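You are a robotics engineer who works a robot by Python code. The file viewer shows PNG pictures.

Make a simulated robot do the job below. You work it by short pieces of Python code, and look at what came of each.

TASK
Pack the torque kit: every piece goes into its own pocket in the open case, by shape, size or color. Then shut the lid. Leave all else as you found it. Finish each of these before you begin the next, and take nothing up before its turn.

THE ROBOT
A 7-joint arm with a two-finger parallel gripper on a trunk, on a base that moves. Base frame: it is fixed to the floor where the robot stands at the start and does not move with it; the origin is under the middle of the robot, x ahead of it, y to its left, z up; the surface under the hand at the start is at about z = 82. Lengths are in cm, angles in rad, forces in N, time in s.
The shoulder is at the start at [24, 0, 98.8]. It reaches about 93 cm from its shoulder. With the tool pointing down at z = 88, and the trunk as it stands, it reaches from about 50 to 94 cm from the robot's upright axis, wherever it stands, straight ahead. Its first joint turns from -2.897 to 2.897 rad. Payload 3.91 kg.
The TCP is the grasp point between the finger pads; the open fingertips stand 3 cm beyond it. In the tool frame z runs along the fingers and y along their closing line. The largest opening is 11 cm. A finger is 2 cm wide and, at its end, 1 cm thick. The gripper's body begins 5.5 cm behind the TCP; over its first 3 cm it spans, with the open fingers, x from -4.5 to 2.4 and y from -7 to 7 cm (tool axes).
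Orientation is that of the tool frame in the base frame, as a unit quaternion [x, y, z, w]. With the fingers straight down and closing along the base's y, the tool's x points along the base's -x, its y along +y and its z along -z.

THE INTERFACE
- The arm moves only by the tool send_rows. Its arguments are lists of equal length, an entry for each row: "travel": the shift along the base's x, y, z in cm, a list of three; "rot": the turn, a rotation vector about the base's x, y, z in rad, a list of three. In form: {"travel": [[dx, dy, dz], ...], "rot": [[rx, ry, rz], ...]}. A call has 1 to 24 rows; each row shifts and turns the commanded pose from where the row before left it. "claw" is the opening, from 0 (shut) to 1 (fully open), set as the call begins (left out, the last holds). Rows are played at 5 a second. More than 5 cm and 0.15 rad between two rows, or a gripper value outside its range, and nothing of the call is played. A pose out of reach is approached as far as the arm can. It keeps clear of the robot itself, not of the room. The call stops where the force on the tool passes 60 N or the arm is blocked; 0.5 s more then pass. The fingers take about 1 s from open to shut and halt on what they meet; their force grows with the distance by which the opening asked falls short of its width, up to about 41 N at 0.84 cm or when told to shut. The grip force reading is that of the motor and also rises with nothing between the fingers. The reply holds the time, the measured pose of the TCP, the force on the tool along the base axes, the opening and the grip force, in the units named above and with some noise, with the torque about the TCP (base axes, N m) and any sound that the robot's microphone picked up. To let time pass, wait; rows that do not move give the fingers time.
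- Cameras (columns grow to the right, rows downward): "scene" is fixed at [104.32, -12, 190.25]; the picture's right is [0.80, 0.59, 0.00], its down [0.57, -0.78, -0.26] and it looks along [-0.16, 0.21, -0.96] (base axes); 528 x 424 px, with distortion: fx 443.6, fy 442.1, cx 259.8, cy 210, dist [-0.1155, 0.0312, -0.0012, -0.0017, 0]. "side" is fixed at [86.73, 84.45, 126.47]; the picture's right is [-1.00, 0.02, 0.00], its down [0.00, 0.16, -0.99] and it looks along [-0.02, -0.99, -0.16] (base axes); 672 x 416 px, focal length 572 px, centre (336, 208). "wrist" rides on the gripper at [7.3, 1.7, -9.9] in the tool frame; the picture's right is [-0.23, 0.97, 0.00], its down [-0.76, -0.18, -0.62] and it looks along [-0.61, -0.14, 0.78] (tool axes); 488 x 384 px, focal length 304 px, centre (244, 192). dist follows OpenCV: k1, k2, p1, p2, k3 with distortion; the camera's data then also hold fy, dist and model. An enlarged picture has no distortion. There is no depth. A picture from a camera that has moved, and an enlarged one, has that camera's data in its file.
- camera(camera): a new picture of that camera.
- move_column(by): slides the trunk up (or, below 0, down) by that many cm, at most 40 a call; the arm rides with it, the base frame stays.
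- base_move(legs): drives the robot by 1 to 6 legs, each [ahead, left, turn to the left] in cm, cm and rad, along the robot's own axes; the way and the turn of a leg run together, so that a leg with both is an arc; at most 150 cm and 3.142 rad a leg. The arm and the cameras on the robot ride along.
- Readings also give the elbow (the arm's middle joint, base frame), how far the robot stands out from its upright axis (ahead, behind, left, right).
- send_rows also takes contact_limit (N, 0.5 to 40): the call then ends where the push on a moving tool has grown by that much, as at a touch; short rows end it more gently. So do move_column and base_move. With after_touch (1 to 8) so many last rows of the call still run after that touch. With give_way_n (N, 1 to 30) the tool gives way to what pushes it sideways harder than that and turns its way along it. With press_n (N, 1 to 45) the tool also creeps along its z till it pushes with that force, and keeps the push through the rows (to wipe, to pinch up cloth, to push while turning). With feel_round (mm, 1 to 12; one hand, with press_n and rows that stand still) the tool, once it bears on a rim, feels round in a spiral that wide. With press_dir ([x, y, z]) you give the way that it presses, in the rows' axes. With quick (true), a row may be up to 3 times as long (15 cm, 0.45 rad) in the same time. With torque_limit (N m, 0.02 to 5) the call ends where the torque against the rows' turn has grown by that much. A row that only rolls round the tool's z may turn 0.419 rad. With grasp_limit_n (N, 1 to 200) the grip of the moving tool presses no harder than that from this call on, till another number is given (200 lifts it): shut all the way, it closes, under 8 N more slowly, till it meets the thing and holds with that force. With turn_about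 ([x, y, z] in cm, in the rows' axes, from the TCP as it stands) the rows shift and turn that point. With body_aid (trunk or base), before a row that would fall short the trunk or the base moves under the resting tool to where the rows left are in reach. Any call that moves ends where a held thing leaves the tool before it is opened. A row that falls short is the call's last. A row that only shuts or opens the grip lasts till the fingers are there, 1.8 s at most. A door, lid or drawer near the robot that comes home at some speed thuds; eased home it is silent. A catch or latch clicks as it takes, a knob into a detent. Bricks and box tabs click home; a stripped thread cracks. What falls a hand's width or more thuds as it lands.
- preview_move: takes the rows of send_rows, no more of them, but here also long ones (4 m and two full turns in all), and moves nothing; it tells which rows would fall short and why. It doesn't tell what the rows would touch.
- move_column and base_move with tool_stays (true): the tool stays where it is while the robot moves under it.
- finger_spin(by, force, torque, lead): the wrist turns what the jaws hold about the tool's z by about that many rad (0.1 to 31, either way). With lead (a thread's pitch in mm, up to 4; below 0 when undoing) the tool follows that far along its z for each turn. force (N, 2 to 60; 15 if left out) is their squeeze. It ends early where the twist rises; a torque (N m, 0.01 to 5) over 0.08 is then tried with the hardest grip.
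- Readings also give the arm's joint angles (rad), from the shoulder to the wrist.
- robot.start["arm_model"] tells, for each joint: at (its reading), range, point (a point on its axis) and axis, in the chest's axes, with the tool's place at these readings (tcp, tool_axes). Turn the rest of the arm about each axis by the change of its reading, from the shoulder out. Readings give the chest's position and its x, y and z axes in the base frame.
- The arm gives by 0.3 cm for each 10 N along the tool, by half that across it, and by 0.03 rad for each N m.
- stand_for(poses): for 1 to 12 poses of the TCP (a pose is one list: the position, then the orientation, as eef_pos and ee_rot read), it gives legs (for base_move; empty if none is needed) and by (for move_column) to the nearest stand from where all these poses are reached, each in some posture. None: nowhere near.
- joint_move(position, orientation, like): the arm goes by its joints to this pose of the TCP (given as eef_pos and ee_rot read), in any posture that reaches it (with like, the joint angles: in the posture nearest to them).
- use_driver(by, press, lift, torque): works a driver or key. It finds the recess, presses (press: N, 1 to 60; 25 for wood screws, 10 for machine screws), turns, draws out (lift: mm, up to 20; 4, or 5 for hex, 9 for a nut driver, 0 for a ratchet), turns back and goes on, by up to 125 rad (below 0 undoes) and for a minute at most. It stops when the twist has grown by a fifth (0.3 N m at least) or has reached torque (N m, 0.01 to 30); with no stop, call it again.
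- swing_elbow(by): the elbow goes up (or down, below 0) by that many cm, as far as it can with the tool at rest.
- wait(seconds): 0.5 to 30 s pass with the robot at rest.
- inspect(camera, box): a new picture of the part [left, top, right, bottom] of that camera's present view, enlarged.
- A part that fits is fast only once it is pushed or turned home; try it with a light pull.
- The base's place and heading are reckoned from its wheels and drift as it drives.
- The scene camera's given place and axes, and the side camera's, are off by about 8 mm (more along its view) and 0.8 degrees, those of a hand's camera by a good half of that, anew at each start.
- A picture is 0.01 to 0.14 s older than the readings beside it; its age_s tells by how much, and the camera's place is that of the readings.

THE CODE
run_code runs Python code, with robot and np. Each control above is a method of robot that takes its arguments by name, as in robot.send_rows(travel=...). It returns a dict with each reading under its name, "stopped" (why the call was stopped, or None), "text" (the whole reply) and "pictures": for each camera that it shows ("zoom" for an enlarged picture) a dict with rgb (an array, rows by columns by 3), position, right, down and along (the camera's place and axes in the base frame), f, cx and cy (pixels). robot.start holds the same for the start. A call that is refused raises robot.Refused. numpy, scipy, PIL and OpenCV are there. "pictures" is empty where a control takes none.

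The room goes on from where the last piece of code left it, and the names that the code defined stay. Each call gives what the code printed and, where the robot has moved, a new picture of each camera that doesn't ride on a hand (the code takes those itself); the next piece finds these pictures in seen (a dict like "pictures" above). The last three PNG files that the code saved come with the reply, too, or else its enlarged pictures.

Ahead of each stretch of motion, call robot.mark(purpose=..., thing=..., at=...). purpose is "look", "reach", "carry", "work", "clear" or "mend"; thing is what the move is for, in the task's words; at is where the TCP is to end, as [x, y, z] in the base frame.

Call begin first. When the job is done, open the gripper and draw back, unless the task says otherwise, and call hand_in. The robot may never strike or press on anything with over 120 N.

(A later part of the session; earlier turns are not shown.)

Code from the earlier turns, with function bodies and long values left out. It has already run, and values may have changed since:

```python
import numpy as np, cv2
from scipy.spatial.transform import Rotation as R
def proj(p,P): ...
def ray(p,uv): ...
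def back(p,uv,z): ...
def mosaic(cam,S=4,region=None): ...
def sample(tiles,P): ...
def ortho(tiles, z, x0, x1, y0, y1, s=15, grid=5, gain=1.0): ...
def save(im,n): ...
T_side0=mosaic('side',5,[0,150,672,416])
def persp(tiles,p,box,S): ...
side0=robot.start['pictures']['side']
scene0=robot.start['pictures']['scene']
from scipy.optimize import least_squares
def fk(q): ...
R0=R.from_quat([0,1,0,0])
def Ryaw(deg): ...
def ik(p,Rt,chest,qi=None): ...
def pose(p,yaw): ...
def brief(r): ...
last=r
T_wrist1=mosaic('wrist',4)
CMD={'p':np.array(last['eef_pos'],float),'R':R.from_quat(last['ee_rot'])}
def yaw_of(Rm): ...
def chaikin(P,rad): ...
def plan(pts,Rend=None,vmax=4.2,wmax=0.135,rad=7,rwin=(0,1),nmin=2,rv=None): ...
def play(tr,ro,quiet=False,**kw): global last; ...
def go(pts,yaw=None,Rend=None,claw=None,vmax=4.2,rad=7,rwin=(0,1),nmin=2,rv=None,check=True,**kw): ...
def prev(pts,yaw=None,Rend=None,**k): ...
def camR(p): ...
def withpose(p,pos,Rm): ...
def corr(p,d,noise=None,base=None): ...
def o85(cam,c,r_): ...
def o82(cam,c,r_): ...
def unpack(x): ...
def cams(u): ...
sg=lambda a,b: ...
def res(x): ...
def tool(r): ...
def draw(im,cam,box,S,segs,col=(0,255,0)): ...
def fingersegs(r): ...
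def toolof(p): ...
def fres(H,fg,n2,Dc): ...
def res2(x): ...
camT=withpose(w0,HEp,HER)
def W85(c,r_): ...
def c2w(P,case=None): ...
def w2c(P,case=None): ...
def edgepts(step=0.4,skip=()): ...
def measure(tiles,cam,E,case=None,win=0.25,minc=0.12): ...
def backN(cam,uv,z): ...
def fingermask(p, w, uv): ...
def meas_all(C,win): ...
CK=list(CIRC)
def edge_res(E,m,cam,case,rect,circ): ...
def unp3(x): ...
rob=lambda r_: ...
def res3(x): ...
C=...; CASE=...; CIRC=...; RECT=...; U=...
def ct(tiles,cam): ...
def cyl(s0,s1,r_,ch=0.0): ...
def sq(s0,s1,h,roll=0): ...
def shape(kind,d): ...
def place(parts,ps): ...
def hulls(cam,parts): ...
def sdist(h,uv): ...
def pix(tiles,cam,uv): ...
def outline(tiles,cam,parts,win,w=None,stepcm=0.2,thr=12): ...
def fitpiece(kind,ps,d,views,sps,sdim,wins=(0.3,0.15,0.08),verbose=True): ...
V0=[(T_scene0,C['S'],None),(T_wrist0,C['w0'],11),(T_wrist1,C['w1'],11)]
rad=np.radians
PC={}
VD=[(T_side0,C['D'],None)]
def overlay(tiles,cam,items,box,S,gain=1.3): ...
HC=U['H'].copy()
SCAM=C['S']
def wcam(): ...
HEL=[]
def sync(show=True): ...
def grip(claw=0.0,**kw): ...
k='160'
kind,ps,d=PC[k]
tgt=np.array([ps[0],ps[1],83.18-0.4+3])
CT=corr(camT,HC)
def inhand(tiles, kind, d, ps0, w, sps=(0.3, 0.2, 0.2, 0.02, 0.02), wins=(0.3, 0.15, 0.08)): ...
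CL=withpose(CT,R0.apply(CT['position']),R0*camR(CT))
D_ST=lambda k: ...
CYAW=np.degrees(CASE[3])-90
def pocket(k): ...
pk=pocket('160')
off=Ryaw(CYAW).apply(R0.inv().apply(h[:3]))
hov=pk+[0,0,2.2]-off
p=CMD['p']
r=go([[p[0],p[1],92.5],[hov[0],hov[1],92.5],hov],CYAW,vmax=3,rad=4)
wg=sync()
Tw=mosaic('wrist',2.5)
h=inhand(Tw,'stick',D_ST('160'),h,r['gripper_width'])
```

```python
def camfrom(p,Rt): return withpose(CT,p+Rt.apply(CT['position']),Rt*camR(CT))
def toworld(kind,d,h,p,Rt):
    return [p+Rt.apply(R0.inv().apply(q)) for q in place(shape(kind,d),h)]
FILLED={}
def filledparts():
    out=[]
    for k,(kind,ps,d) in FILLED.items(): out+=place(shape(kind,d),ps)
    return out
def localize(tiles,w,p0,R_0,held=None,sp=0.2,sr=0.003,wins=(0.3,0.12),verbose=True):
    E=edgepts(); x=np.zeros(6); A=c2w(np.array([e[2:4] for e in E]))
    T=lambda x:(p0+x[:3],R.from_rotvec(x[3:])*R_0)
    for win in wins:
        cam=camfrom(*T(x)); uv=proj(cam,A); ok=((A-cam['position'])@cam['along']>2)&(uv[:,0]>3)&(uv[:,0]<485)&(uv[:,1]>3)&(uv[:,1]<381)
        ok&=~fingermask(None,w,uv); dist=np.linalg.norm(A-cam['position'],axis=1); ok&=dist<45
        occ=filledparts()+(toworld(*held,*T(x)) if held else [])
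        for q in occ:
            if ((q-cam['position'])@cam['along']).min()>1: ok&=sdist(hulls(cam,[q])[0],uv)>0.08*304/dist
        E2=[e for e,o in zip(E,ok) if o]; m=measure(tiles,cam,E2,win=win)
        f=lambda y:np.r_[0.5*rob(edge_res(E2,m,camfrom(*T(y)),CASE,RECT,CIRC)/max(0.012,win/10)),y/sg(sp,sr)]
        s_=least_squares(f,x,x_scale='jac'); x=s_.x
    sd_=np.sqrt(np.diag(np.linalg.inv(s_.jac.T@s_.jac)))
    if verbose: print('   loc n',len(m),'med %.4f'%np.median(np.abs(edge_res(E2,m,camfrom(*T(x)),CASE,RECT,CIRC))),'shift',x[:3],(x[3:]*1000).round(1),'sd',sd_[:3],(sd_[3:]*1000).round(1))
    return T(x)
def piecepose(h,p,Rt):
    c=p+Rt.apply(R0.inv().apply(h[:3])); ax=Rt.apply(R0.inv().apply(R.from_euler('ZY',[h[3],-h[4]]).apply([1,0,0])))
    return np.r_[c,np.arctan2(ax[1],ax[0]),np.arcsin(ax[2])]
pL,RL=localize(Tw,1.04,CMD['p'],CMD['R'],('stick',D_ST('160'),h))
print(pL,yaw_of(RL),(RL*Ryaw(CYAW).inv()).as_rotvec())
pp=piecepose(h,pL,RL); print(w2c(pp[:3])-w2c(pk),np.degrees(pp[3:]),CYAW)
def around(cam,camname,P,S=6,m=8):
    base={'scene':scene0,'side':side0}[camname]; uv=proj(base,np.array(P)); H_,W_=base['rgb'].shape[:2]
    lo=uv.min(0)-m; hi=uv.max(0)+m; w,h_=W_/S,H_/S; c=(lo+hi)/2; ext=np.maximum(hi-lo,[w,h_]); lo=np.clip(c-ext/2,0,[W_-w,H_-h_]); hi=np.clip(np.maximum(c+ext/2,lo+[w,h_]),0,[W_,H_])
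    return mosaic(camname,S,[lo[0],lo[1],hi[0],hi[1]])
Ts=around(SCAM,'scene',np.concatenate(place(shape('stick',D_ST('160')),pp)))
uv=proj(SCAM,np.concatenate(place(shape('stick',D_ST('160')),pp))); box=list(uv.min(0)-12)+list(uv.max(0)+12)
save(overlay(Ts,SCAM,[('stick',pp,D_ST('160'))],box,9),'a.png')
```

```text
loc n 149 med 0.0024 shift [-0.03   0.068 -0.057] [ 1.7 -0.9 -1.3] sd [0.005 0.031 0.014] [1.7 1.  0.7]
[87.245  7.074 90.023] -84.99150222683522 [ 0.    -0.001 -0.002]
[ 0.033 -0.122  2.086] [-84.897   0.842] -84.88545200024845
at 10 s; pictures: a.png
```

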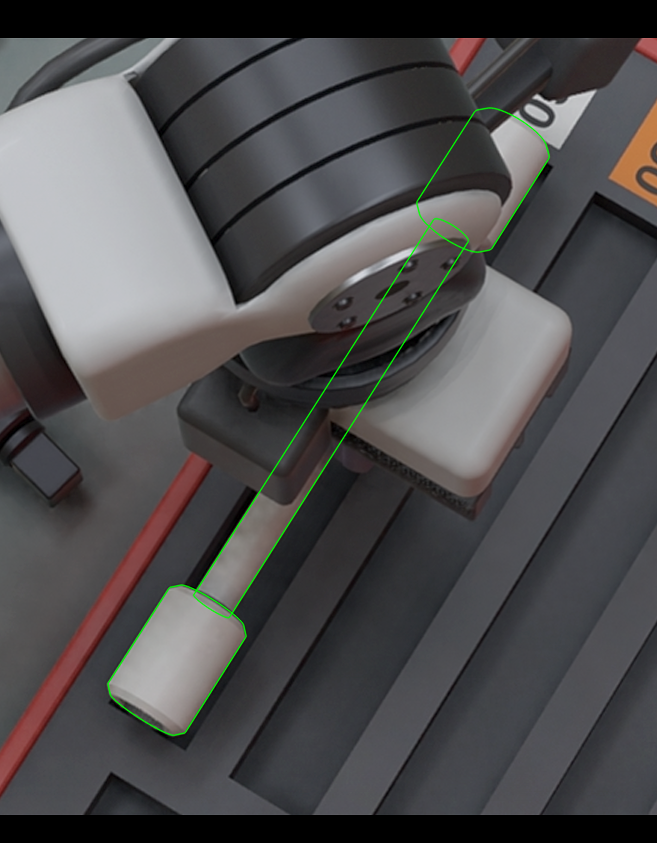

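```python
CMD['p']=pL.copy(); CMD['R']=RL
tgt=np.r_[pL[:2]+(pk[:2]-pp[:2]),CASE[2]+3.08]
robot.mark(purpose='carry',thing='white torque stick',at=tgt.tolist())
dl=tgt-pL
r=play([[dl[0],dl[1],dl[2]*0.4],[0,0,dl[2]*0.4],[0,0,dl[2]*0.2]],np.zeros((3,3)),contact_limit=6)
Tw=mosaic('wrist',2.5); h=inhand(Tw,'stick',D_ST('160'),h,1.04,sps=(.3,.2,.2,.02,.005))
pL,RL=localize(Tw,1.04,CMD['p'],CMD['R'],('stick',D_ST('160'),h))
pp=piecepose(h,pL,RL); print(pL,w2c(pp[:3])-w2c(pk),np.degrees(pp[3:]),CYAW)
save(overlay(Tw,CL,[('stick',h,D_ST('160'))],[0,0,488,300],3),'a.png')
```

```text
t 11.2 pos [87.06, 7.18, 88.5] err [-0.14 -0.01  0.03] [-0.     0.001  0.002] yaw -84.9 F [0.9, 0.7, -1.8] T [0.02, 0.01, 0.03] w 1.04 gf 40.7
    q [0.489, 1.796, -1.531, 1.569, -1.347, 1.609, -0.567] elbow [67.34, -23.03, 106.86] chest [24.85, -9.85, 98.66] ["joints allow a turn about the tool's z of: [3.665, -2.443]"]
stick pos [ 0.068  0.02  -2.548] yaw 0.13 pitch 0.88 dims [19.     1.2    3.4    0.556  0.2  ] n [70] med 0.004 sd [0.015 0.015 0.062] [0.12 0.28]
   loc n 101 med 0.0027 shift [-0.039 -0.003  0.008] [-0.1 -0.2 -0.8] sd [0.019 0.199 0.02 ] [1.9 1.9 0.8]
[87.162  7.189 88.474] [-0.035 -0.001  0.541] [-84.908   0.866] -84.88545200024845
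at 11 s; pictures: scene, side, a.png
```

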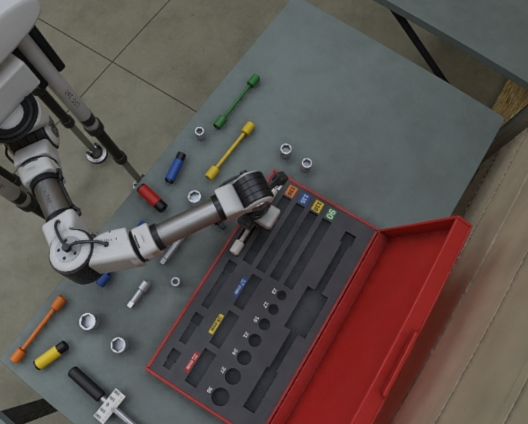

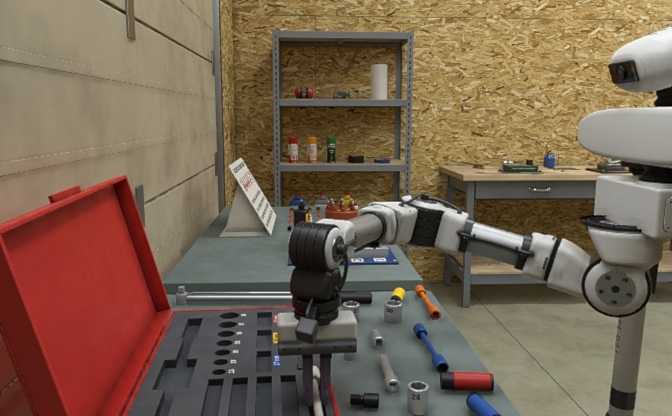

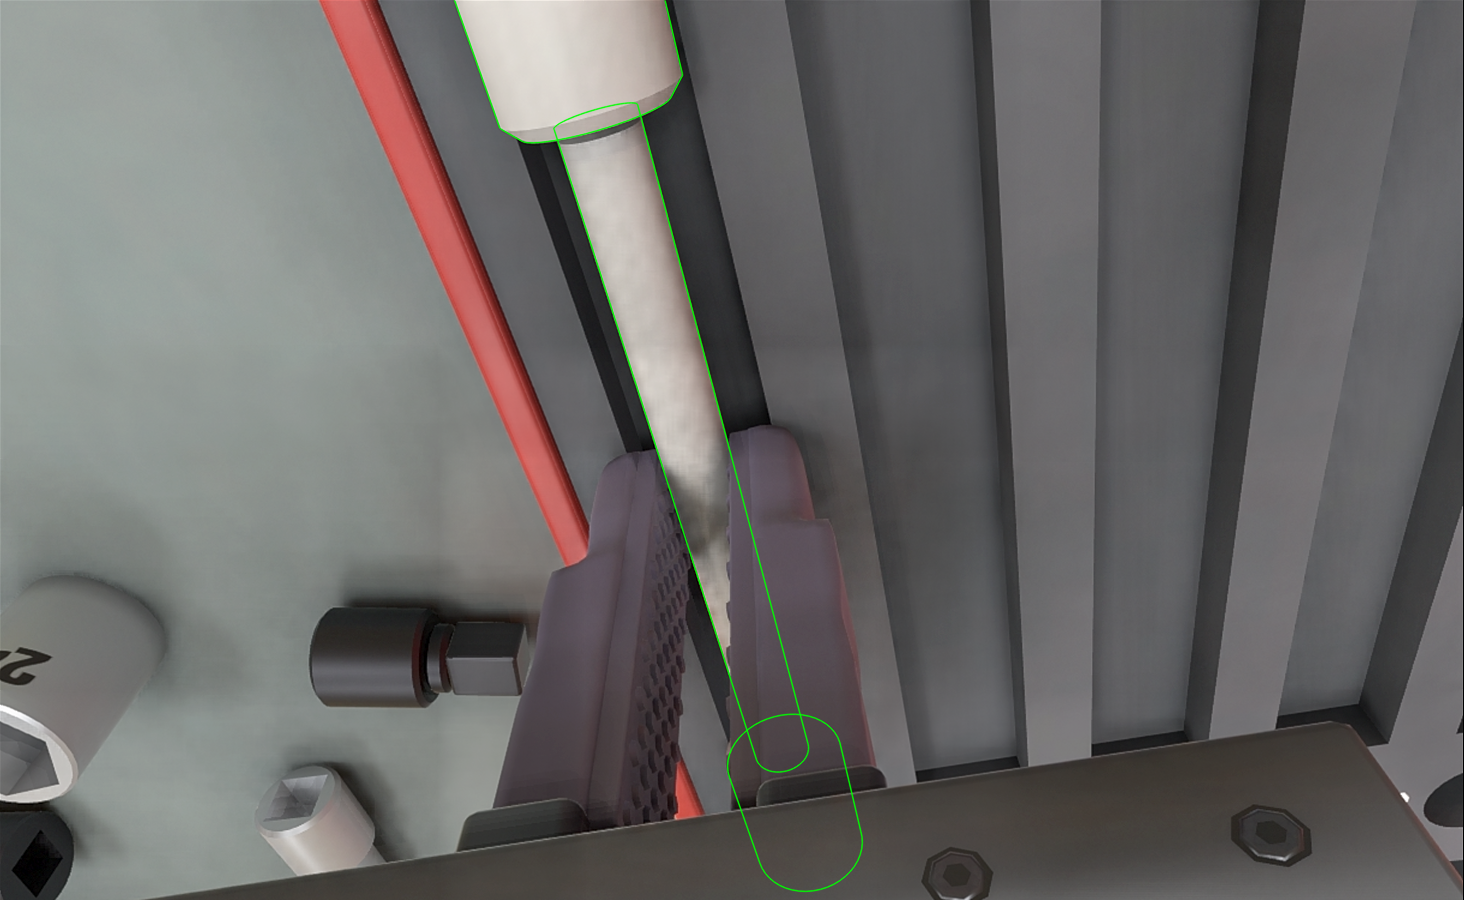

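```python
robot.mark(purpose='clear',thing='white torque stick',at=CMD['p'].tolist())
r=grip(2.0/11)
Tw=mosaic('wrist',2.5); h2=inhand(Tw,'stick',D_ST('160'),[h[0],h[1],h[2]-0.5,0,0],2.0,sps=(.3,.2,.3,.02,.02))
pL,RL=localize(Tw,2.0,CMD['p'],CMD['R'],('stick',D_ST('160'),h2),sp=0.05)
pp=piecepose(h2,pL,RL); print(pL,w2c(pp[:3])-w2c(pk),np.degrees(pp[3:]),CYAW)
save(overlay(Tw,CL,[('stick',h2,D_ST('160'))],[0,0,488,300],3),'a.png')
```

```text
t 12.0 pos [87.1, 7.14, 88.55] err [-0.1  -0.05  0.08] [0.002 0.004 0.002] yaw -84.9 F [-0.1, -0.1, -0.2] T [0.01, -0.01, -0.01] w 2.04 gf 0.0
    q [0.489, 1.794, -1.531, 1.566, -1.344, 1.609, -0.571] elbow [67.34, -23.03, 106.86] chest [24.84, -9.86, 98.66] ['mean force: [0.02, -0.41, -1.12]', "joints allow a turn about the tool's z of: [3.665, -2.443]"]
stick pos [ 0.047  0.093 -3.057] yaw 0.11 pitch 0.22 dims [19.     1.2    3.4    0.556  0.2  ] n [95] med 0.004 sd [0.018 0.012 0.063] [0.11 0.51]
   loc n 96 med 0.0026 shift [0.001 0.    0.049] [ 1.7  1.2 -0.2] sd [0.008 0.05  0.016] [1.7 1.7 0.8]
[87.202  7.193 88.515] [0.076 0.026 0.071] [-84.894   0.097] -84.88545200024845
at 12 s; pictures: scene, side, a.png
```

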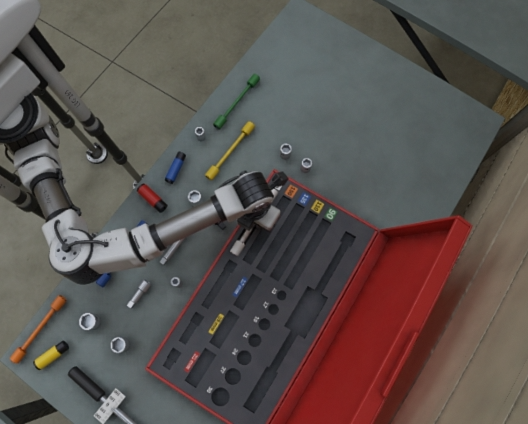

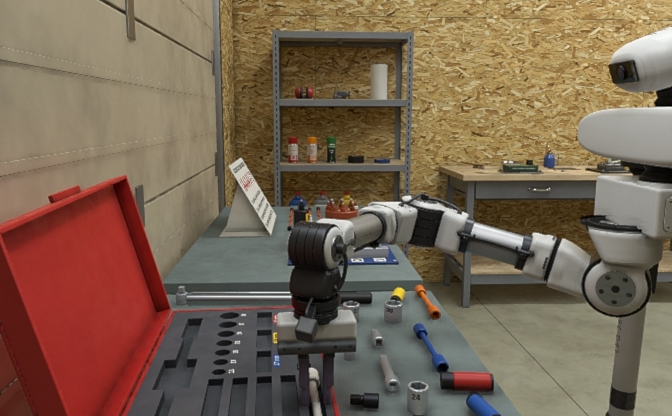

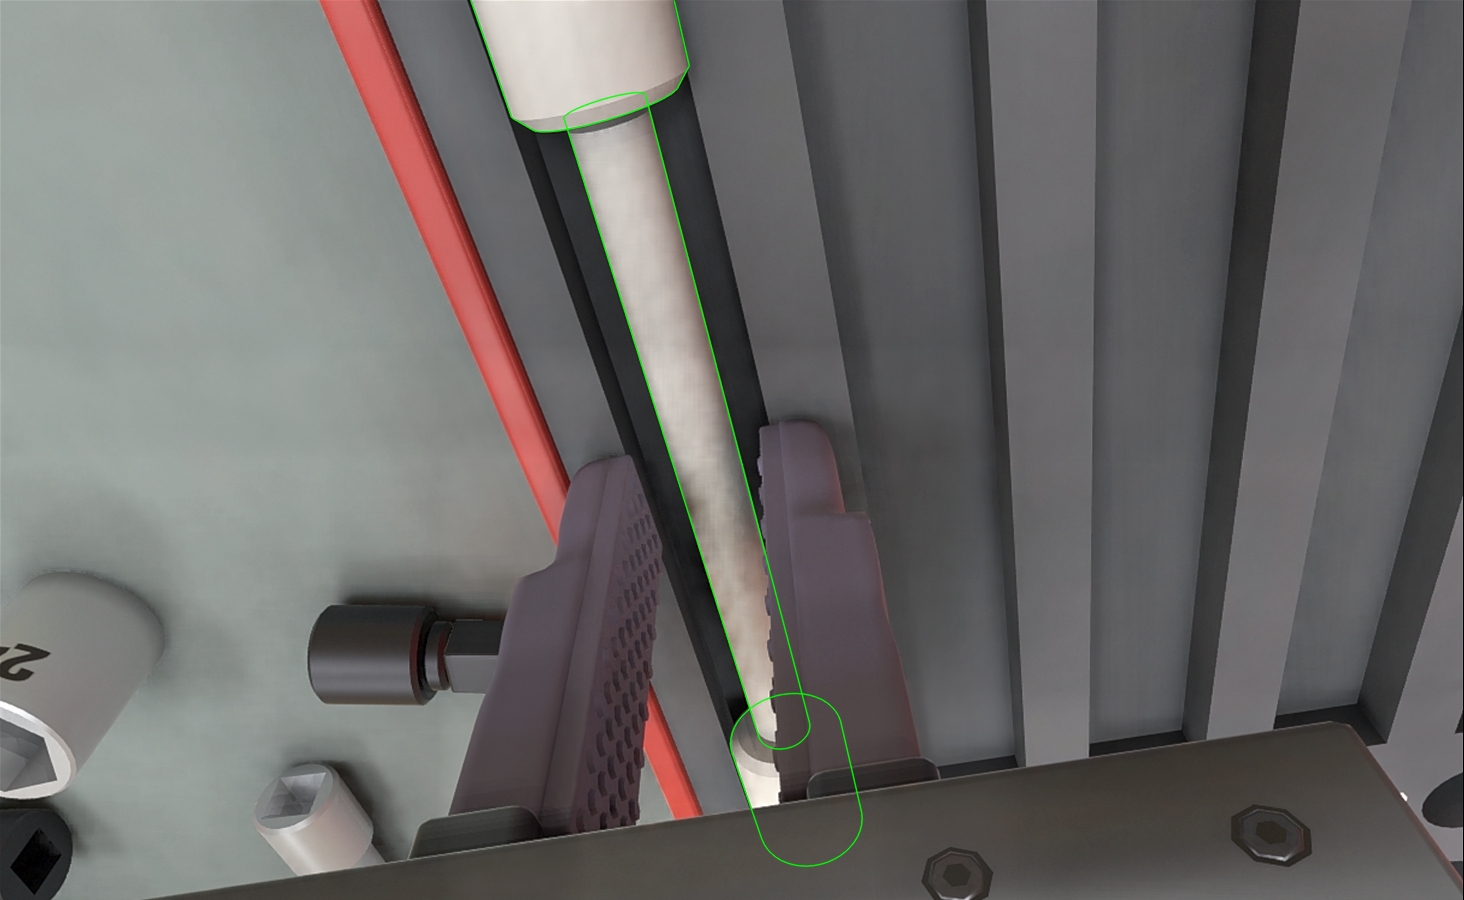

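```python
FILLED['160']=('stick',pp,D_ST('160')); CMD['p']=pL.copy()
NAME={'160':'white torque stick','150':'orange torque stick','135':'blue torque stick','110':'yellow torque stick','90':'green torque stick','l17':'blue 17 mm lug socket','l19':'yellow 19 mm lug socket','l21':'red 21 mm lug socket','eL':'long extension','eS':'short extension','ad':'black adapter'}
for k in CK: NAME[k]=k+' mm socket'
DIM={k:D_ST(k) for k in ['160','150','135','110','90']}
ST={}
def wtiles(): return mosaic('wrist',2.5)
def reach(k,tgt,yaw,opening,zt=92.5,h0=None,kind=None,**kw):
    p=CMD['p']; robot.mark(purpose='reach',thing=NAME[k],at=[float(a) for a in tgt])
    far=np.linalg.norm(tgt[:2]-p[:2]); zt2=zt+min(2.5,far*0.04)
    r=go([[p[0],p[1],zt2],[tgt[0],tgt[1],zt2],tgt],yaw,claw=opening/11,rad=4.5,rwin=(0.12,0.85),**kw)
    return r
def look_open(k,h0,sps=(.4,.4,.2,.03,.005)):
    kind=PC[k][0]; Tw=wtiles(); h=inhand(Tw,kind,DIM[k],h0,last['gripper_width'],sps=sps,wins=(0.45,0.2,0.08)); ST['h']=h
    save(overlay(Tw,CL,[(kind,h,DIM[k])],[0,0,488,300],2),'open.png'); return h
def take(k,sps=(.1,.2,.1,.02,.005)):
    kind=PC[k][0]; robot.mark(purpose='reach',thing=NAME[k],at=CMD['p'].tolist()); r=grip(0); h=ST['h'].copy(); h[1]=0
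    Tw=wtiles(); ST['h']=inhand(Tw,kind,DIM[k],h,r['gripper_width'],sps=sps); return r
def carry(k,pk,hz=2.2,zt=92.5,yaw=None,sps=(.1,.1,.1,.01,.01),**kw):
    kind=PC[k][0]; h=ST['h']; yaw=CYAW if yaw is None else yaw
    off=Ryaw(yaw).apply(R0.inv().apply(h[:3])); hov=pk+[0,0,hz]-off; p=CMD['p']
    robot.mark(purpose='carry',thing=NAME[k],at=[float(hov[0]),float(hov[1]),float(CASE[2]+3.08)])
    zt2=zt+min(2.5,np.linalg.norm(hov[:2]-p[:2])*0.04)
    r=go([[p[0],p[1],zt2],[hov[0],hov[1],zt2],hov],yaw,rad=4,rwin=(0.15,0.88),**kw)
    ST['pk']=pk; return hover_look(k,sps)
def hover_look(k,sps=(.1,.1,.1,.01,.01),sp=0.2):
    kind=PC[k][0]; pk=ST['pk']; w=last['gripper_width']
    Tw=wtiles(); h=inhand(Tw,kind,DIM[k],ST['h'],w,sps=sps); ST['h']=h
    pL,RL=localize(Tw,w,CMD['p'],CMD['R'],(kind,DIM[k],h),sp=sp); CMD['p']=pL.copy(); CMD['R']=RL
    pp=piecepose(h,pL,RL); ST['pp']=pp; ST['Tw']=Tw
    print('   piece - pocket',w2c(pp[:3])-w2c(pk),'yaw err %.2f pitch %.2f'%((np.degrees(pp[3])-CYAW+90)%180-90,np.degrees(pp[4])),'tcp',pL)
    save(overlay(Tw,CL,[(kind,h,DIM[k])],[0,0,488,300],2),'hover.png'); return pp
def scene_check(k,pp):
    kind=PC[k][0]; P=np.concatenate(place(shape(kind,DIM[k]),pp)); Ts=around(SCAM,'scene',P); uv=proj(SCAM,P); box=list(uv.min(0)-10)+list(uv.max(0)+10)
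    save(overlay(Ts,SCAM,[(kind,pp,DIM[k])],box,7),'scene.png')
def pick_stick(k):
    kind,ps,d=PC[k]; tgt=np.array([ps[0],ps[1],83.18-0.38+3])
    r=reach(k,tgt,np.degrees(ps[3]),3.0); h=look_open(k,[0,0,-2.6,0,0])
    assert not r['stopped'] and abs(h[1])<0.45 and abs(h[0])<0.6 and -2.76<h[2]<-2.35
    r=take(k); assert 0.6<r['gripper_width']<1.2
k='110'; pick_stick(k); pp=carry(k,pocket(k)); scene_check(k,pp)
```

```text
t 14.5 pos [70.27, 19.2, 85.55] err [-0.02 -0.12 -0.25] [ 0.006  0.003 -0.001] yaw -89.5 F [-0.2, -0.3, 0.7] T [-0.01, 0.01, -0.02] w 3.04 gf 0.0
    q [0.309, 1.845, -1.56, 1.944, -1.309, 1.473, 0.045] elbow [68.85, -17.04, 108.55] chest [24.84, -9.86, 98.66] ["joints allow a turn about the tool's z of: [2.967, -2.967]"]
stick pos [-0.053  0.027 -2.4  ] yaw -0.05 pitch 0.19 dims [19.     1.2    3.4    0.457  0.2  ] n [114] med 0.004 sd [0.015 0.008 0.042] [0.06 0.2 ]
t 15.2 pos [70.28, 19.2, 85.54] err [-0.01 -0.12 -0.26] [ 0.006  0.003 -0.001] yaw -89.5 F [0.1, -0.2, -0.3] T [0.02, -0.03, 0.01] w 0.83 gf 41.0
    q [0.309, 1.845, -1.56, 1.944, -1.309, 1.473, 0.045] elbow [68.85, -17.04, 108.55] chest [24.84, -9.86, 98.66] ['mean force: [-0.25, 0.24, 0.23]', "joints allow a turn about the tool's z of: [2.967, -2.967]"]
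stick pos [-0.05   0.002 -2.415] yaw -0.06 pitch 0.24 dims [19.     1.2    3.4    0.457  0.2  ] n [66] med 0.004 sd [0.015 0.015 0.058] [0.14 0.27]
t 18.3 pos [98.57, 8.04, 89.81] err [-0.02 -0.05 -0.19] [0.001 0.002 0.007] yaw -84.5 F [-0.2, 0.5, -1.1] T [0.0, 0.01, 0.02] w 0.83 gf 41.0
    q [0.216, 1.78, -1.595, 0.958, -1.382, 1.67, -0.915] elbow [69.92, -14.02, 106.16] chest [24.85, -9.85, 98.66] ["joints allow a turn about the tool's z of: [4.014, -2.094]"]
stick pos [-0.052  0.001 -2.401] yaw -0.03 pitch 0.37 dims [19.     1.2    3.4    0.457  0.2  ] n [66] med 0.005 sd [0.016 0.015 0.065] [0.15 0.47]
   loc n 136 med 0.0022 shift [-0.009 -0.07  -0.167] [ 2.1 -0.8  4.6] sd [0.006 0.017 0.005] [0.9 0.6 0.5]
   piece - pocket [-0.014 -0.061  2.047] yaw err 0.23 pitch 0.25 tcp [98.584  8.023 89.834]
at 18 s; pictures: scene, side, open.png, hover.png, scene.png
```

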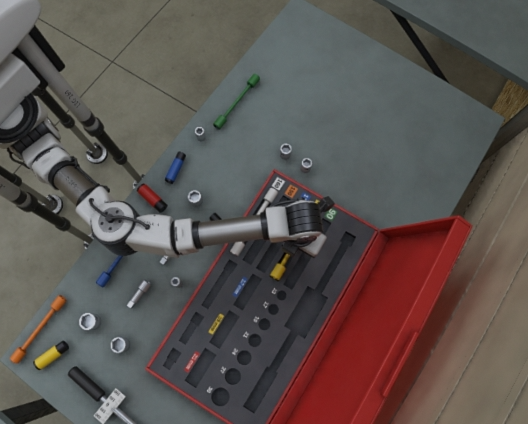

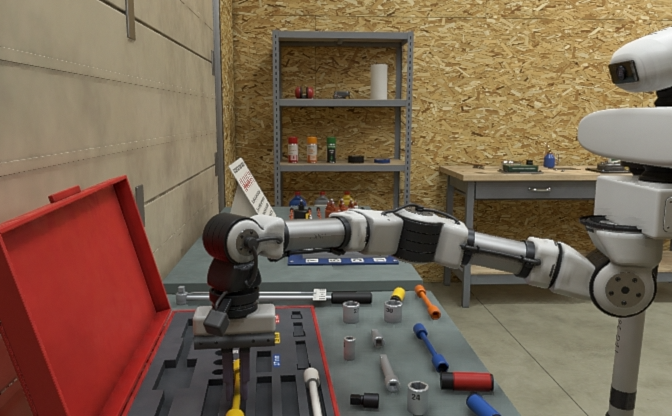

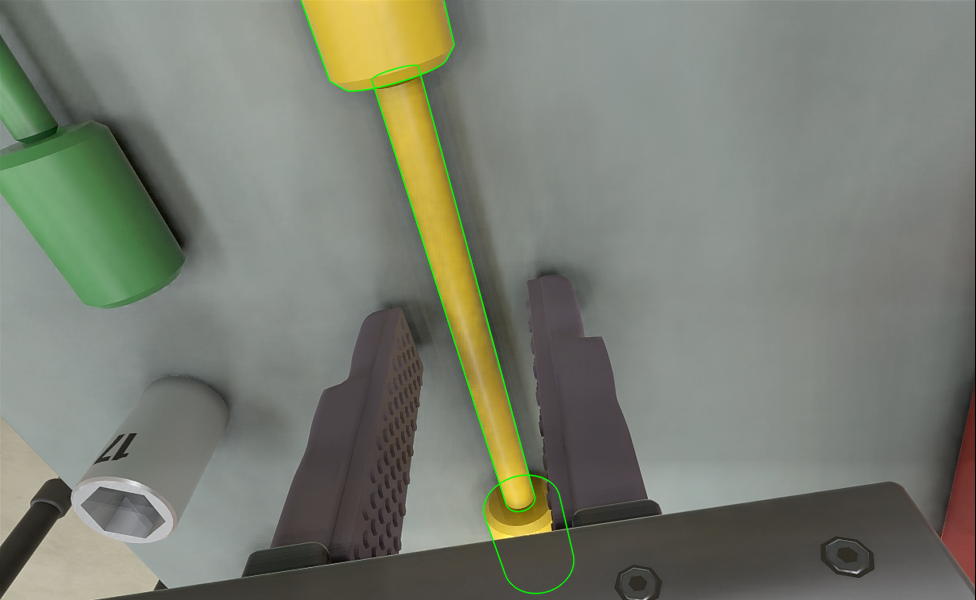

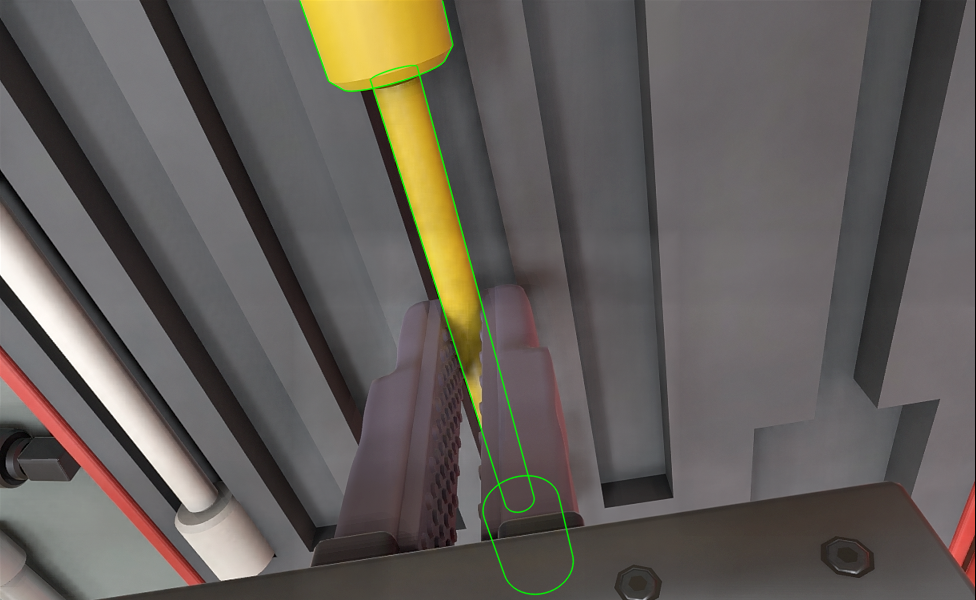

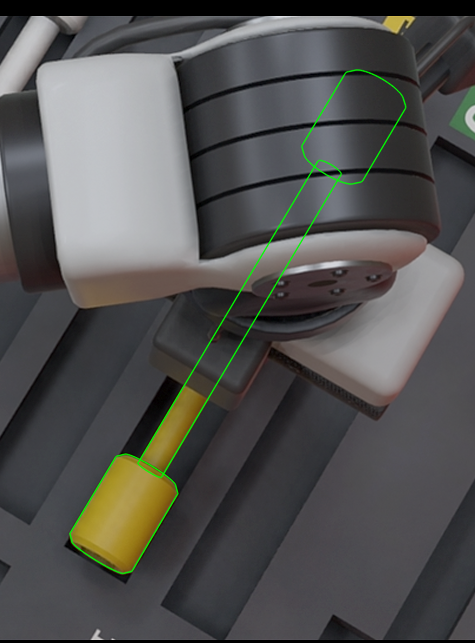

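```python
def lower(k,ztcp=None,limit=6,pitchfix=False):
    pk=ST['pk']; pp=ST['pp']; ztcp=CASE[2]+3.08 if ztcp is None else ztcp
    dl=np.r_[pk[:2]-pp[:2],ztcp-CMD['p'][2]]; dy=-np.radians((np.degrees(pp[3])-CYAW+90)%180-90)
    assert np.linalg.norm(dl[:2])<0.7 and abs(dy)<0.04
    robot.mark(purpose='carry',thing=NAME[k],at=(CMD['p']+dl).tolist())
    ro=np.zeros((3,3)); ro[0,2]=dy
    return play([[dl[0],dl[1],dl[2]*0.4],[0,0,dl[2]*0.4],[0,0,dl[2]*0.2]],ro,contact_limit=limit)
def release(k,extra=1.0,zexp=0.0,sps=(.2,.2,.3,.02,.02)):
    kind=PC[k][0]; pk=ST['pk']; w=last['gripper_width']+extra; h=ST['h']
    robot.mark(purpose='clear',thing=NAME[k],at=CMD['p'].tolist()); r=grip(w/11)
    h0=h.copy(); h0[2]=CASE[2]+zexp-CMD['p'][2]; 
    if kind!='sock': h0[4]=0
    Tw=wtiles(); h2=inhand(Tw,kind,DIM[k],h0,w,sps=sps,wins=(0.35,0.15,0.08))
    pL,RL=localize(Tw,w,CMD['p'],CMD['R'],(kind,DIM[k],h2),sp=0.1); pp=piecepose(h2,pL,RL); CMD['p']=pL.copy(); CMD['R']=RL
    e=w2c(pp[:3])-w2c(pk); print('   SEATED',k,e,'yaw err %.2f pitch %.2f'%((np.degrees(pp[3])-CYAW+90)%180-90,np.degrees(pp[4])),'tcp',pL)
    FILLED[k]=(kind,pp,DIM[k]); save(overlay(Tw,CL,[(kind,h2,DIM[k])],[0,0,488,300],2),'seated.png'); return e,pp
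def pick_stick(k):
    kind,ps,d=PC[k]; tgt=np.array([ps[0],ps[1],83.18-0.28+3])
    r=reach(k,tgt,np.degrees(ps[3]),3.0); h=look_open(k,[0,0,-2.6,0,0])
    assert not r['stopped'] and abs(h[1])<0.45 and abs(h[0])<0.6 and -2.76<h[2]<-2.25
    r=take(k); assert 0.6<r['gripper_width']<1.2
r=lower('110'); assert not r['stopped']
e,pp=release('110'); assert abs(e[2])<0.17 and abs(pp[4])<0.02
k='135'; pick_stick(k); pp=carry(k,pocket(k)); scene_check(k,pp)
```

```text
t 19.4 pos [98.55, 8.0, 88.54] err [-0.04 -0.09  0.07] [ 0.001  0.001 -0.002] yaw -85.0 F [0.5, -0.4, -3.3] T [-0.01, 0.03, -0.01] w 0.83 gf 40.6
    q [0.22, 1.765, -1.604, 0.969, -1.391, 1.651, -0.902] elbow [70.26, -14.15, 105.62] chest [24.85, -9.85, 98.66] ["joints allow a turn about the tool's z of: [4.014, -2.094]"]
t 20.2 pos [98.62, 7.93, 88.63] err [ 0.03 -0.16  0.16] [ 0.001  0.001 -0.002] yaw -85.0 F [-0.2, 0.1, -0.4] T [0.01, 0.02, 0.0] w 1.83 gf 0.0
    q [0.218, 1.765, -1.604, 0.967, -1.391, 1.651, -0.902] elbow [70.23, -13.85, 105.72] chest [24.84, -9.86, 98.66] ['mean force: [0.15, 0.12, -0.87]', "joints allow a turn about the tool's z of: [4.014, -2.094]"]
stick pos [-0.048  0.003 -3.188] yaw 0.23 pitch 0.12 dims [19.     1.2    3.4    0.457  0.2  ] n [103] med 0.004 sd [0.018 0.011 0.056] [0.09 0.39]
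   loc n 133 med 0.0019 shift [ 0.068 -0.021  0.118] [ 0.  -0.2 -4.3] sd [0.006 0.019 0.005] [1.1 0.6 0.7]
   SEATED 110 [ 0.07 -0.03  0.01] yaw err 0.01 pitch 0.00 tcp [98.661  8.064 88.584]
t 23.7 pos [65.57, -18.47, 85.74] err [ 0.03  0.06 -0.16] [-0.002  0.004  0.005] yaw -86.5 F [0.1, -0.6, 0.9] T [0.0, 0.03, 0.0] w 3.02 gf 0.0
    q [1.485, 1.658, -1.358, 2.398, -1.349, 1.653, -0.7] elbow [41.58, -45.08, 102.69] chest [24.99, -9.92, 98.69] ["joints allow a turn about the tool's z of: [2.618, -2.269]"]
stick pos [ 0.022  0.085 -2.657] yaw -0.22 pitch 0.21 dims [19.    1.2   3.4   0.49  0.2 ] n [116] med 0.010 sd [0.016 0.009 0.046] [0.06 0.21]
t 24.5 pos [65.59, -18.48, 85.74] err [ 0.05  0.05 -0.16] [-0.002  0.004  0.005] yaw -86.5 F [0.0, -1.1, 0.9] T [0.04, -0.02, 0.03] w 0.92 gf 41.1
    q [1.485, 1.658, -1.358, 2.396, -1.349, 1.653, -0.7] elbow [41.58, -45.08, 102.69] chest [24.99, -9.92, 98.69] ['mean force: [-0.25, -0.08, -0.05]', "joints allow a turn about the tool's z of: [2.618, -2.269]"]
stick pos [-0.127 -0.018 -2.694] yaw -0.07 pitch 0.35 dims [19.    1.2   3.4   0.49  0.2 ] n [68] med 0.007 sd [0.015 0.014 0.061] [0.13 0.27]
t 27.7 pos [94.72, 7.74, 90.06] err [-0.11  0.06 -0.22] [ 0.004  0.004 -0.   ] yaw -84.9 F [0.3, 0.2, -2.7] T [0.04, -0.04, -0.01] w 0.91 gf 41.1
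    q [0.326, 1.796, -1.567, 1.194, -1.358, 1.655, -0.782] elbow [69.16, -17.49, 106.86] chest [25.0, -9.92, 98.68] ["joints allow a turn about the tool's z of: [3.84, -2.094]"]
stick pos [-0.138 -0.009 -2.62 ] yaw -0.02 pitch 0.38 dims [19.    1.2   3.4   0.49  0.2 ] n [67] med 0.004 sd [0.016 0.015 0.065] [0.15 0.49]
   loc n 150 med 0.0017 shift [-0.09   0.1   -0.109] [ 4.1  1.8 -1.6] sd [0.008 0.02  0.005] [1.1 0.9 0.5]
   piece - pocket [-0.075  0.129  2.165] yaw err -0.12 pitch 0.14 tcp [94.744  7.779 90.171]
at 28 s; pictures: scene, side, open.png, hover.png, scene.png
```

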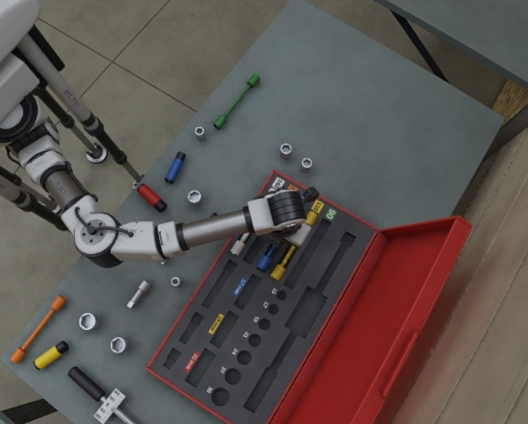

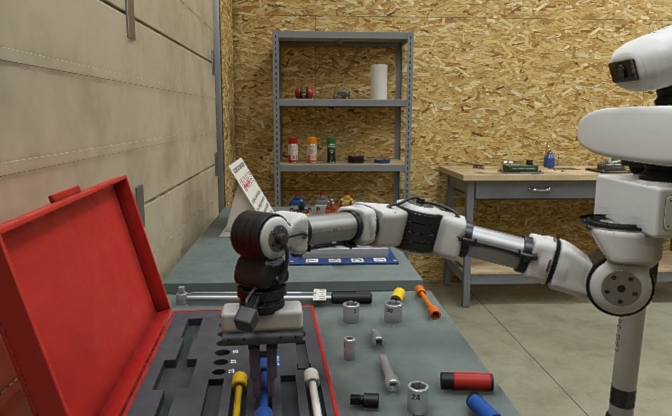

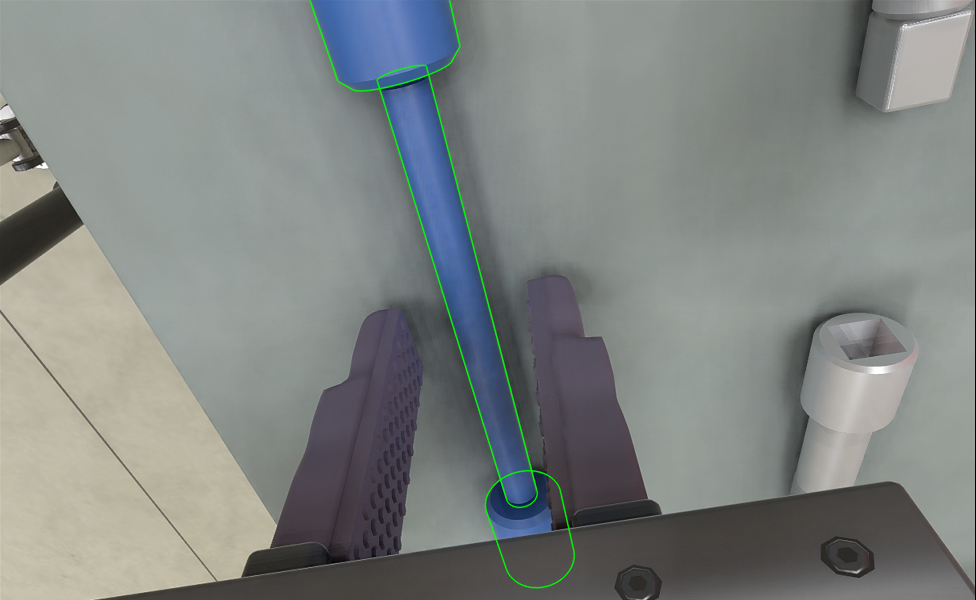

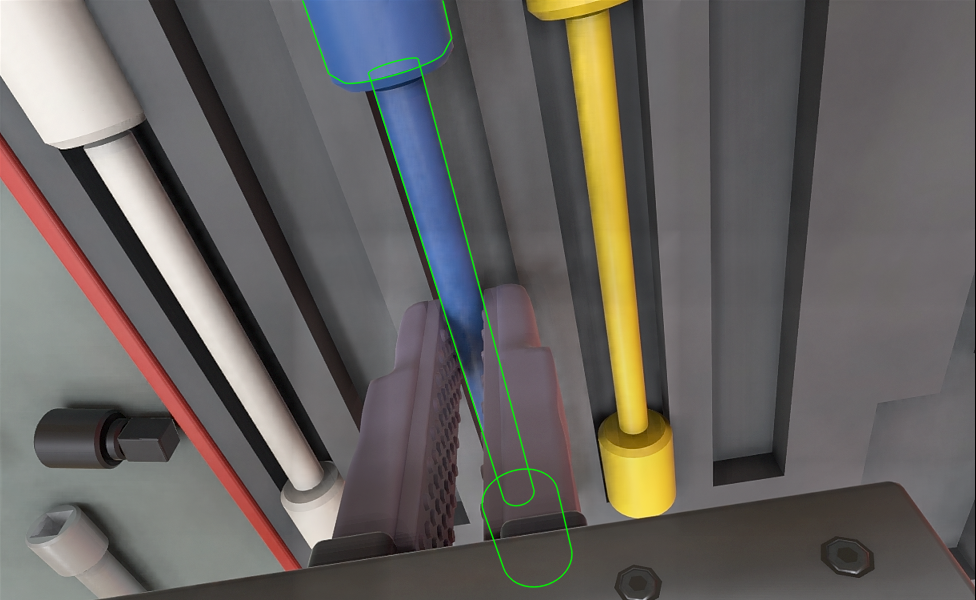

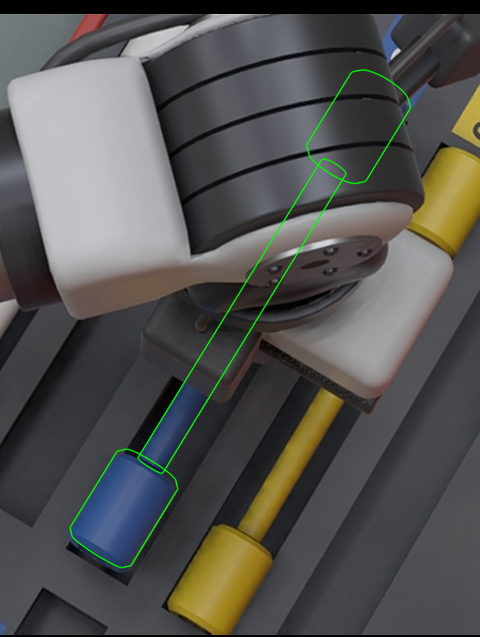

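```python
def hover_look(k,sps=(.03,.1,.1,.01,.01),sp=0.2,wins=(0.1,0.06)):
    kind=PC[k][0]; pk=ST['pk']; w=last['gripper_width']
    Tw=wtiles(); h=inhand(Tw,kind,DIM[k],ST['h'],w,sps=sps,wins=wins); ST['h']=h
    pL,RL=localize(Tw,w,CMD['p'],CMD['R'],(kind,DIM[k],h),sp=sp); CMD['p']=pL.copy(); CMD['R']=RL
    pp=piecepose(h,pL,RL); ST['pp']=pp; ST['Tw']=Tw
    print('   piece - pocket',w2c(pp[:3])-w2c(pk),'yaw err %.2f pitch %.2f'%((np.degrees(pp[3])-CYAW+90)%180-90,np.degrees(pp[4])),'tcp',pL)
    save(overlay(Tw,CL,[(kind,h,DIM[k])],[0,0,488,300],2),'hover.png'); return pp
def take(k,sps=(.05,.1,.1,.02,.005),wins=(0.12,0.06)):
    kind=PC[k][0]; robot.mark(purpose='reach',thing=NAME[k],at=CMD['p'].tolist()); r=grip(0); h=ST['h'].copy(); h[1]=0
    if kind!='sock': h[3]=0 if abs(h[3])<1 else np.pi
    Tw=wtiles(); ST['h']=inhand(Tw,kind,DIM[k],h,r['gripper_width'],sps=sps,wins=wins); return r
ST['h']=np.array([0.025,0,-2.63,0,0.004])
pp=hover_look('135'); scene_check('135',pp)
```

```text
stick pos [ 0.014 -0.012 -2.62 ] yaw -0.05 pitch 0.40 dims [19.    1.2   3.4   0.49  0.2 ] n [68] med 0.003 sd [0.014 0.016 0.063] [0.16 0.47]
   loc n 149 med 0.0014 shift [ 0.001 -0.007  0.001] [ 0.5  0.1 -0. ] sd [0.008 0.02  0.005] [1.1 0.9 0.5]
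   piece - pocket [-0.078 -0.029  2.165] yaw err -0.14 pitch 0.13 tcp [94.745  7.772 90.171]
at 28 s; pictures: hover.png, scene.png
```

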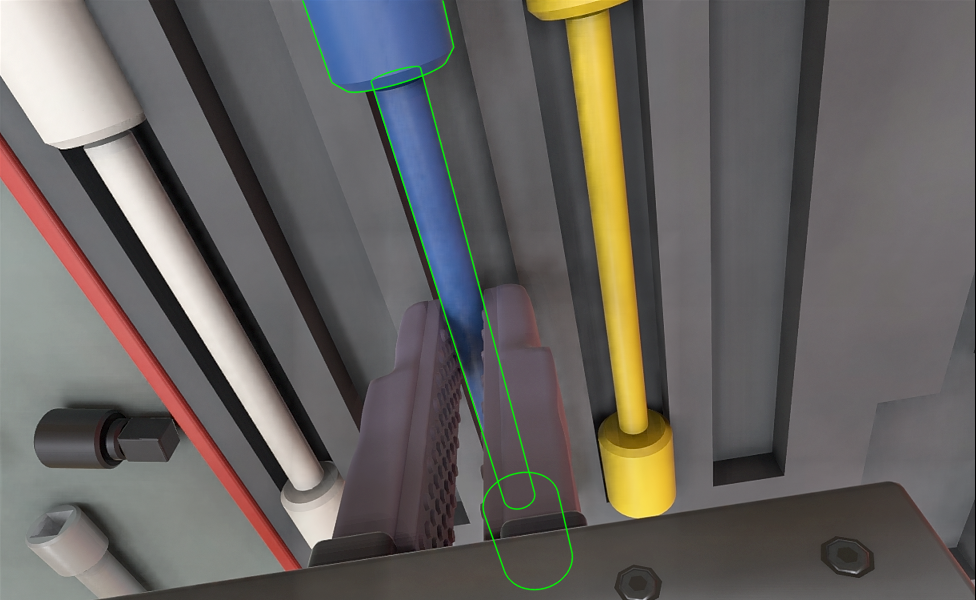

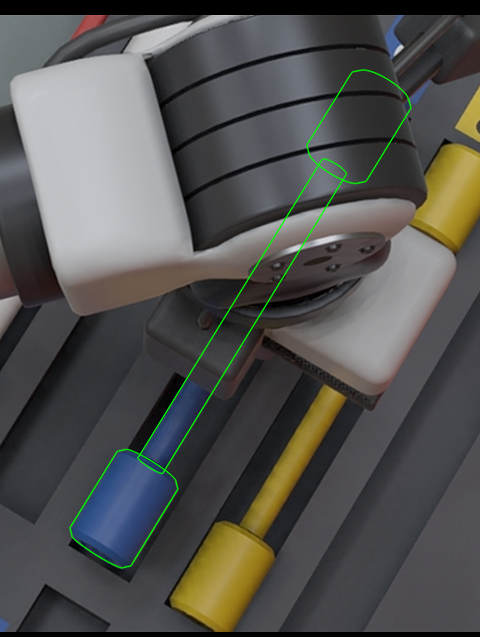

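```python
r=lower('135'); assert not r['stopped']
e,pp=release('135'); assert abs(e[2])<0.17 and abs(pp[4])<0.02
k='150'; pick_stick(k); pp=carry(k,pocket(k),sps=(.03,.1,.1,.01,.01)); scene_check(k,pp)
```

```text
t 28.9 pos [94.73, 7.64, 88.54] err [-0.09 -0.17  0.07] [-0.003  0.002  0.006] yaw -84.5 F [-0.2, -0.2, -1.5] T [-0.08, -0.03, -0.04] w 0.91 gf 40.8
    q [0.326, 1.775, -1.581, 1.199, -1.372, 1.634, -0.787] elbow [69.47, -17.9, 105.94] chest [24.99, -9.91, 98.68] ["joints allow a turn about the tool's z of: [3.84, -2.094]"]
t 30.1 pos [94.75, 7.65, 88.56] err [-0.07 -0.16  0.09] [-0.003  0.002  0.006] yaw -84.5 F [1.2, 0.1, 0.8] T [0.0, -0.02, 0.0] w 1.92 gf 0.1
    q [0.326, 1.775, -1.581, 1.197, -1.372, 1.634, -0.787] elbow [69.47, -17.9, 105.94] chest [24.99, -9.92, 98.69] ['mean force: [-0.32, 0.01, -1.09]', "joints allow a turn about the tool's z of: [3.84, -2.094]"]
stick pos [-0.003 -0.07  -3.032] yaw -0.33 pitch 0.22 dims [19.    1.2   3.4   0.49  0.2 ] n [102] med 0.008 sd [0.019 0.013 0.066] [0.11 0.52]
   loc n 124 med 0.0017 shift [ 0.114 -0.055  0.097] [-1.6  0.2  4. ] sd [0.008 0.025 0.006] [1.2 1.  0.6]
   SEATED 135 [ 0.049 -0.051  0.146] yaw err -0.06 pitch 0.03 tcp [94.934  7.752 88.563]
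t 34.7 pos [60.91, -45.48, 85.88] err [-0.09 -0.04 -0.02] [-0.     0.003  0.002] yaw -88.4 F [0.6, 0.4, -0.1] T [-0.02, -0.01, 0.02] w 3.03 gf 0.1
    q [1.957, 1.73, -1.468, 2.002, -1.382, 1.599, -1.538] elbow [25.0, -44.0, 104.62] chest [24.92, -9.98, 98.72] ["joints allow a turn about the tool's z of: [2.443, -1.396]"]
stick pos [-0.053  0.102 -2.622] yaw 0.09 pitch -0.00 dims [19.    1.2   3.4   0.52  0.2 ] n [114] med 0.008 sd [0.015 0.009 0.051] [0.07 0.23]
t 35.7 pos [61.0, -45.34, 85.92] err [-0.    0.1   0.02] [-0.     0.003 -0.001] yaw -88.5 F [-0.1, -0.1, 0.1] T [-0.02, 0.03, 0.0] w 0.99 gf 41.2
    q [1.957, 1.73, -1.466, 2.002, -1.382, 1.6, -1.538] elbow [25.0, -44.0, 104.62] chest [24.92, -9.98, 98.72] ['mean force: [0.1, -0.03, 0.22]', "joints allow a turn about the tool's z of: [2.443, -1.396]"]
stick pos [-0.068  0.016 -2.672] yaw 0.09 pitch 0.14 dims [19.    1.2   3.4   0.52  0.2 ] n [72] med 0.007 sd [0.014 0.014 0.057] [0.12 0.27]
t 40.1 pos [90.81, 7.7, 90.18] err [-0.19  0.3  -0.08] [-0.004  0.001  0.003] yaw -84.7 F [0.0, 0.0, -3.2] T [0.0, 0.02, 0.01] w 0.99 gf 41.6
    q [0.414, 1.857, -1.602, 1.395, -1.285, 1.592, -0.681] elbow [67.81, -20.55, 108.74] chest [24.84, -9.83, 98.95] ["joints allow a turn about the tool's z of: [3.84, -2.269]"]
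stick pos [-0.064  0.019 -2.649] yaw 0.13 pitch 0.35 dims [19.    1.2   3.4   0.52  0.2 ] n [70] med 0.009 sd [0.014 0.015 0.064] [0.14 0.46]
   loc n 124 med 0.0018 shift [-0.172  0.115 -0.093] [-1.  -1.1  1. ] sd [0.009 0.034 0.01 ] [1.7 1.2 0.8]
   piece - pocket [-0.156  0.122  2.131] yaw err 0.19 pitch 0.41 tcp [90.833  7.512 90.166]
at 40 s; pictures: scene, side, open.png, hover.png, scene.png
```

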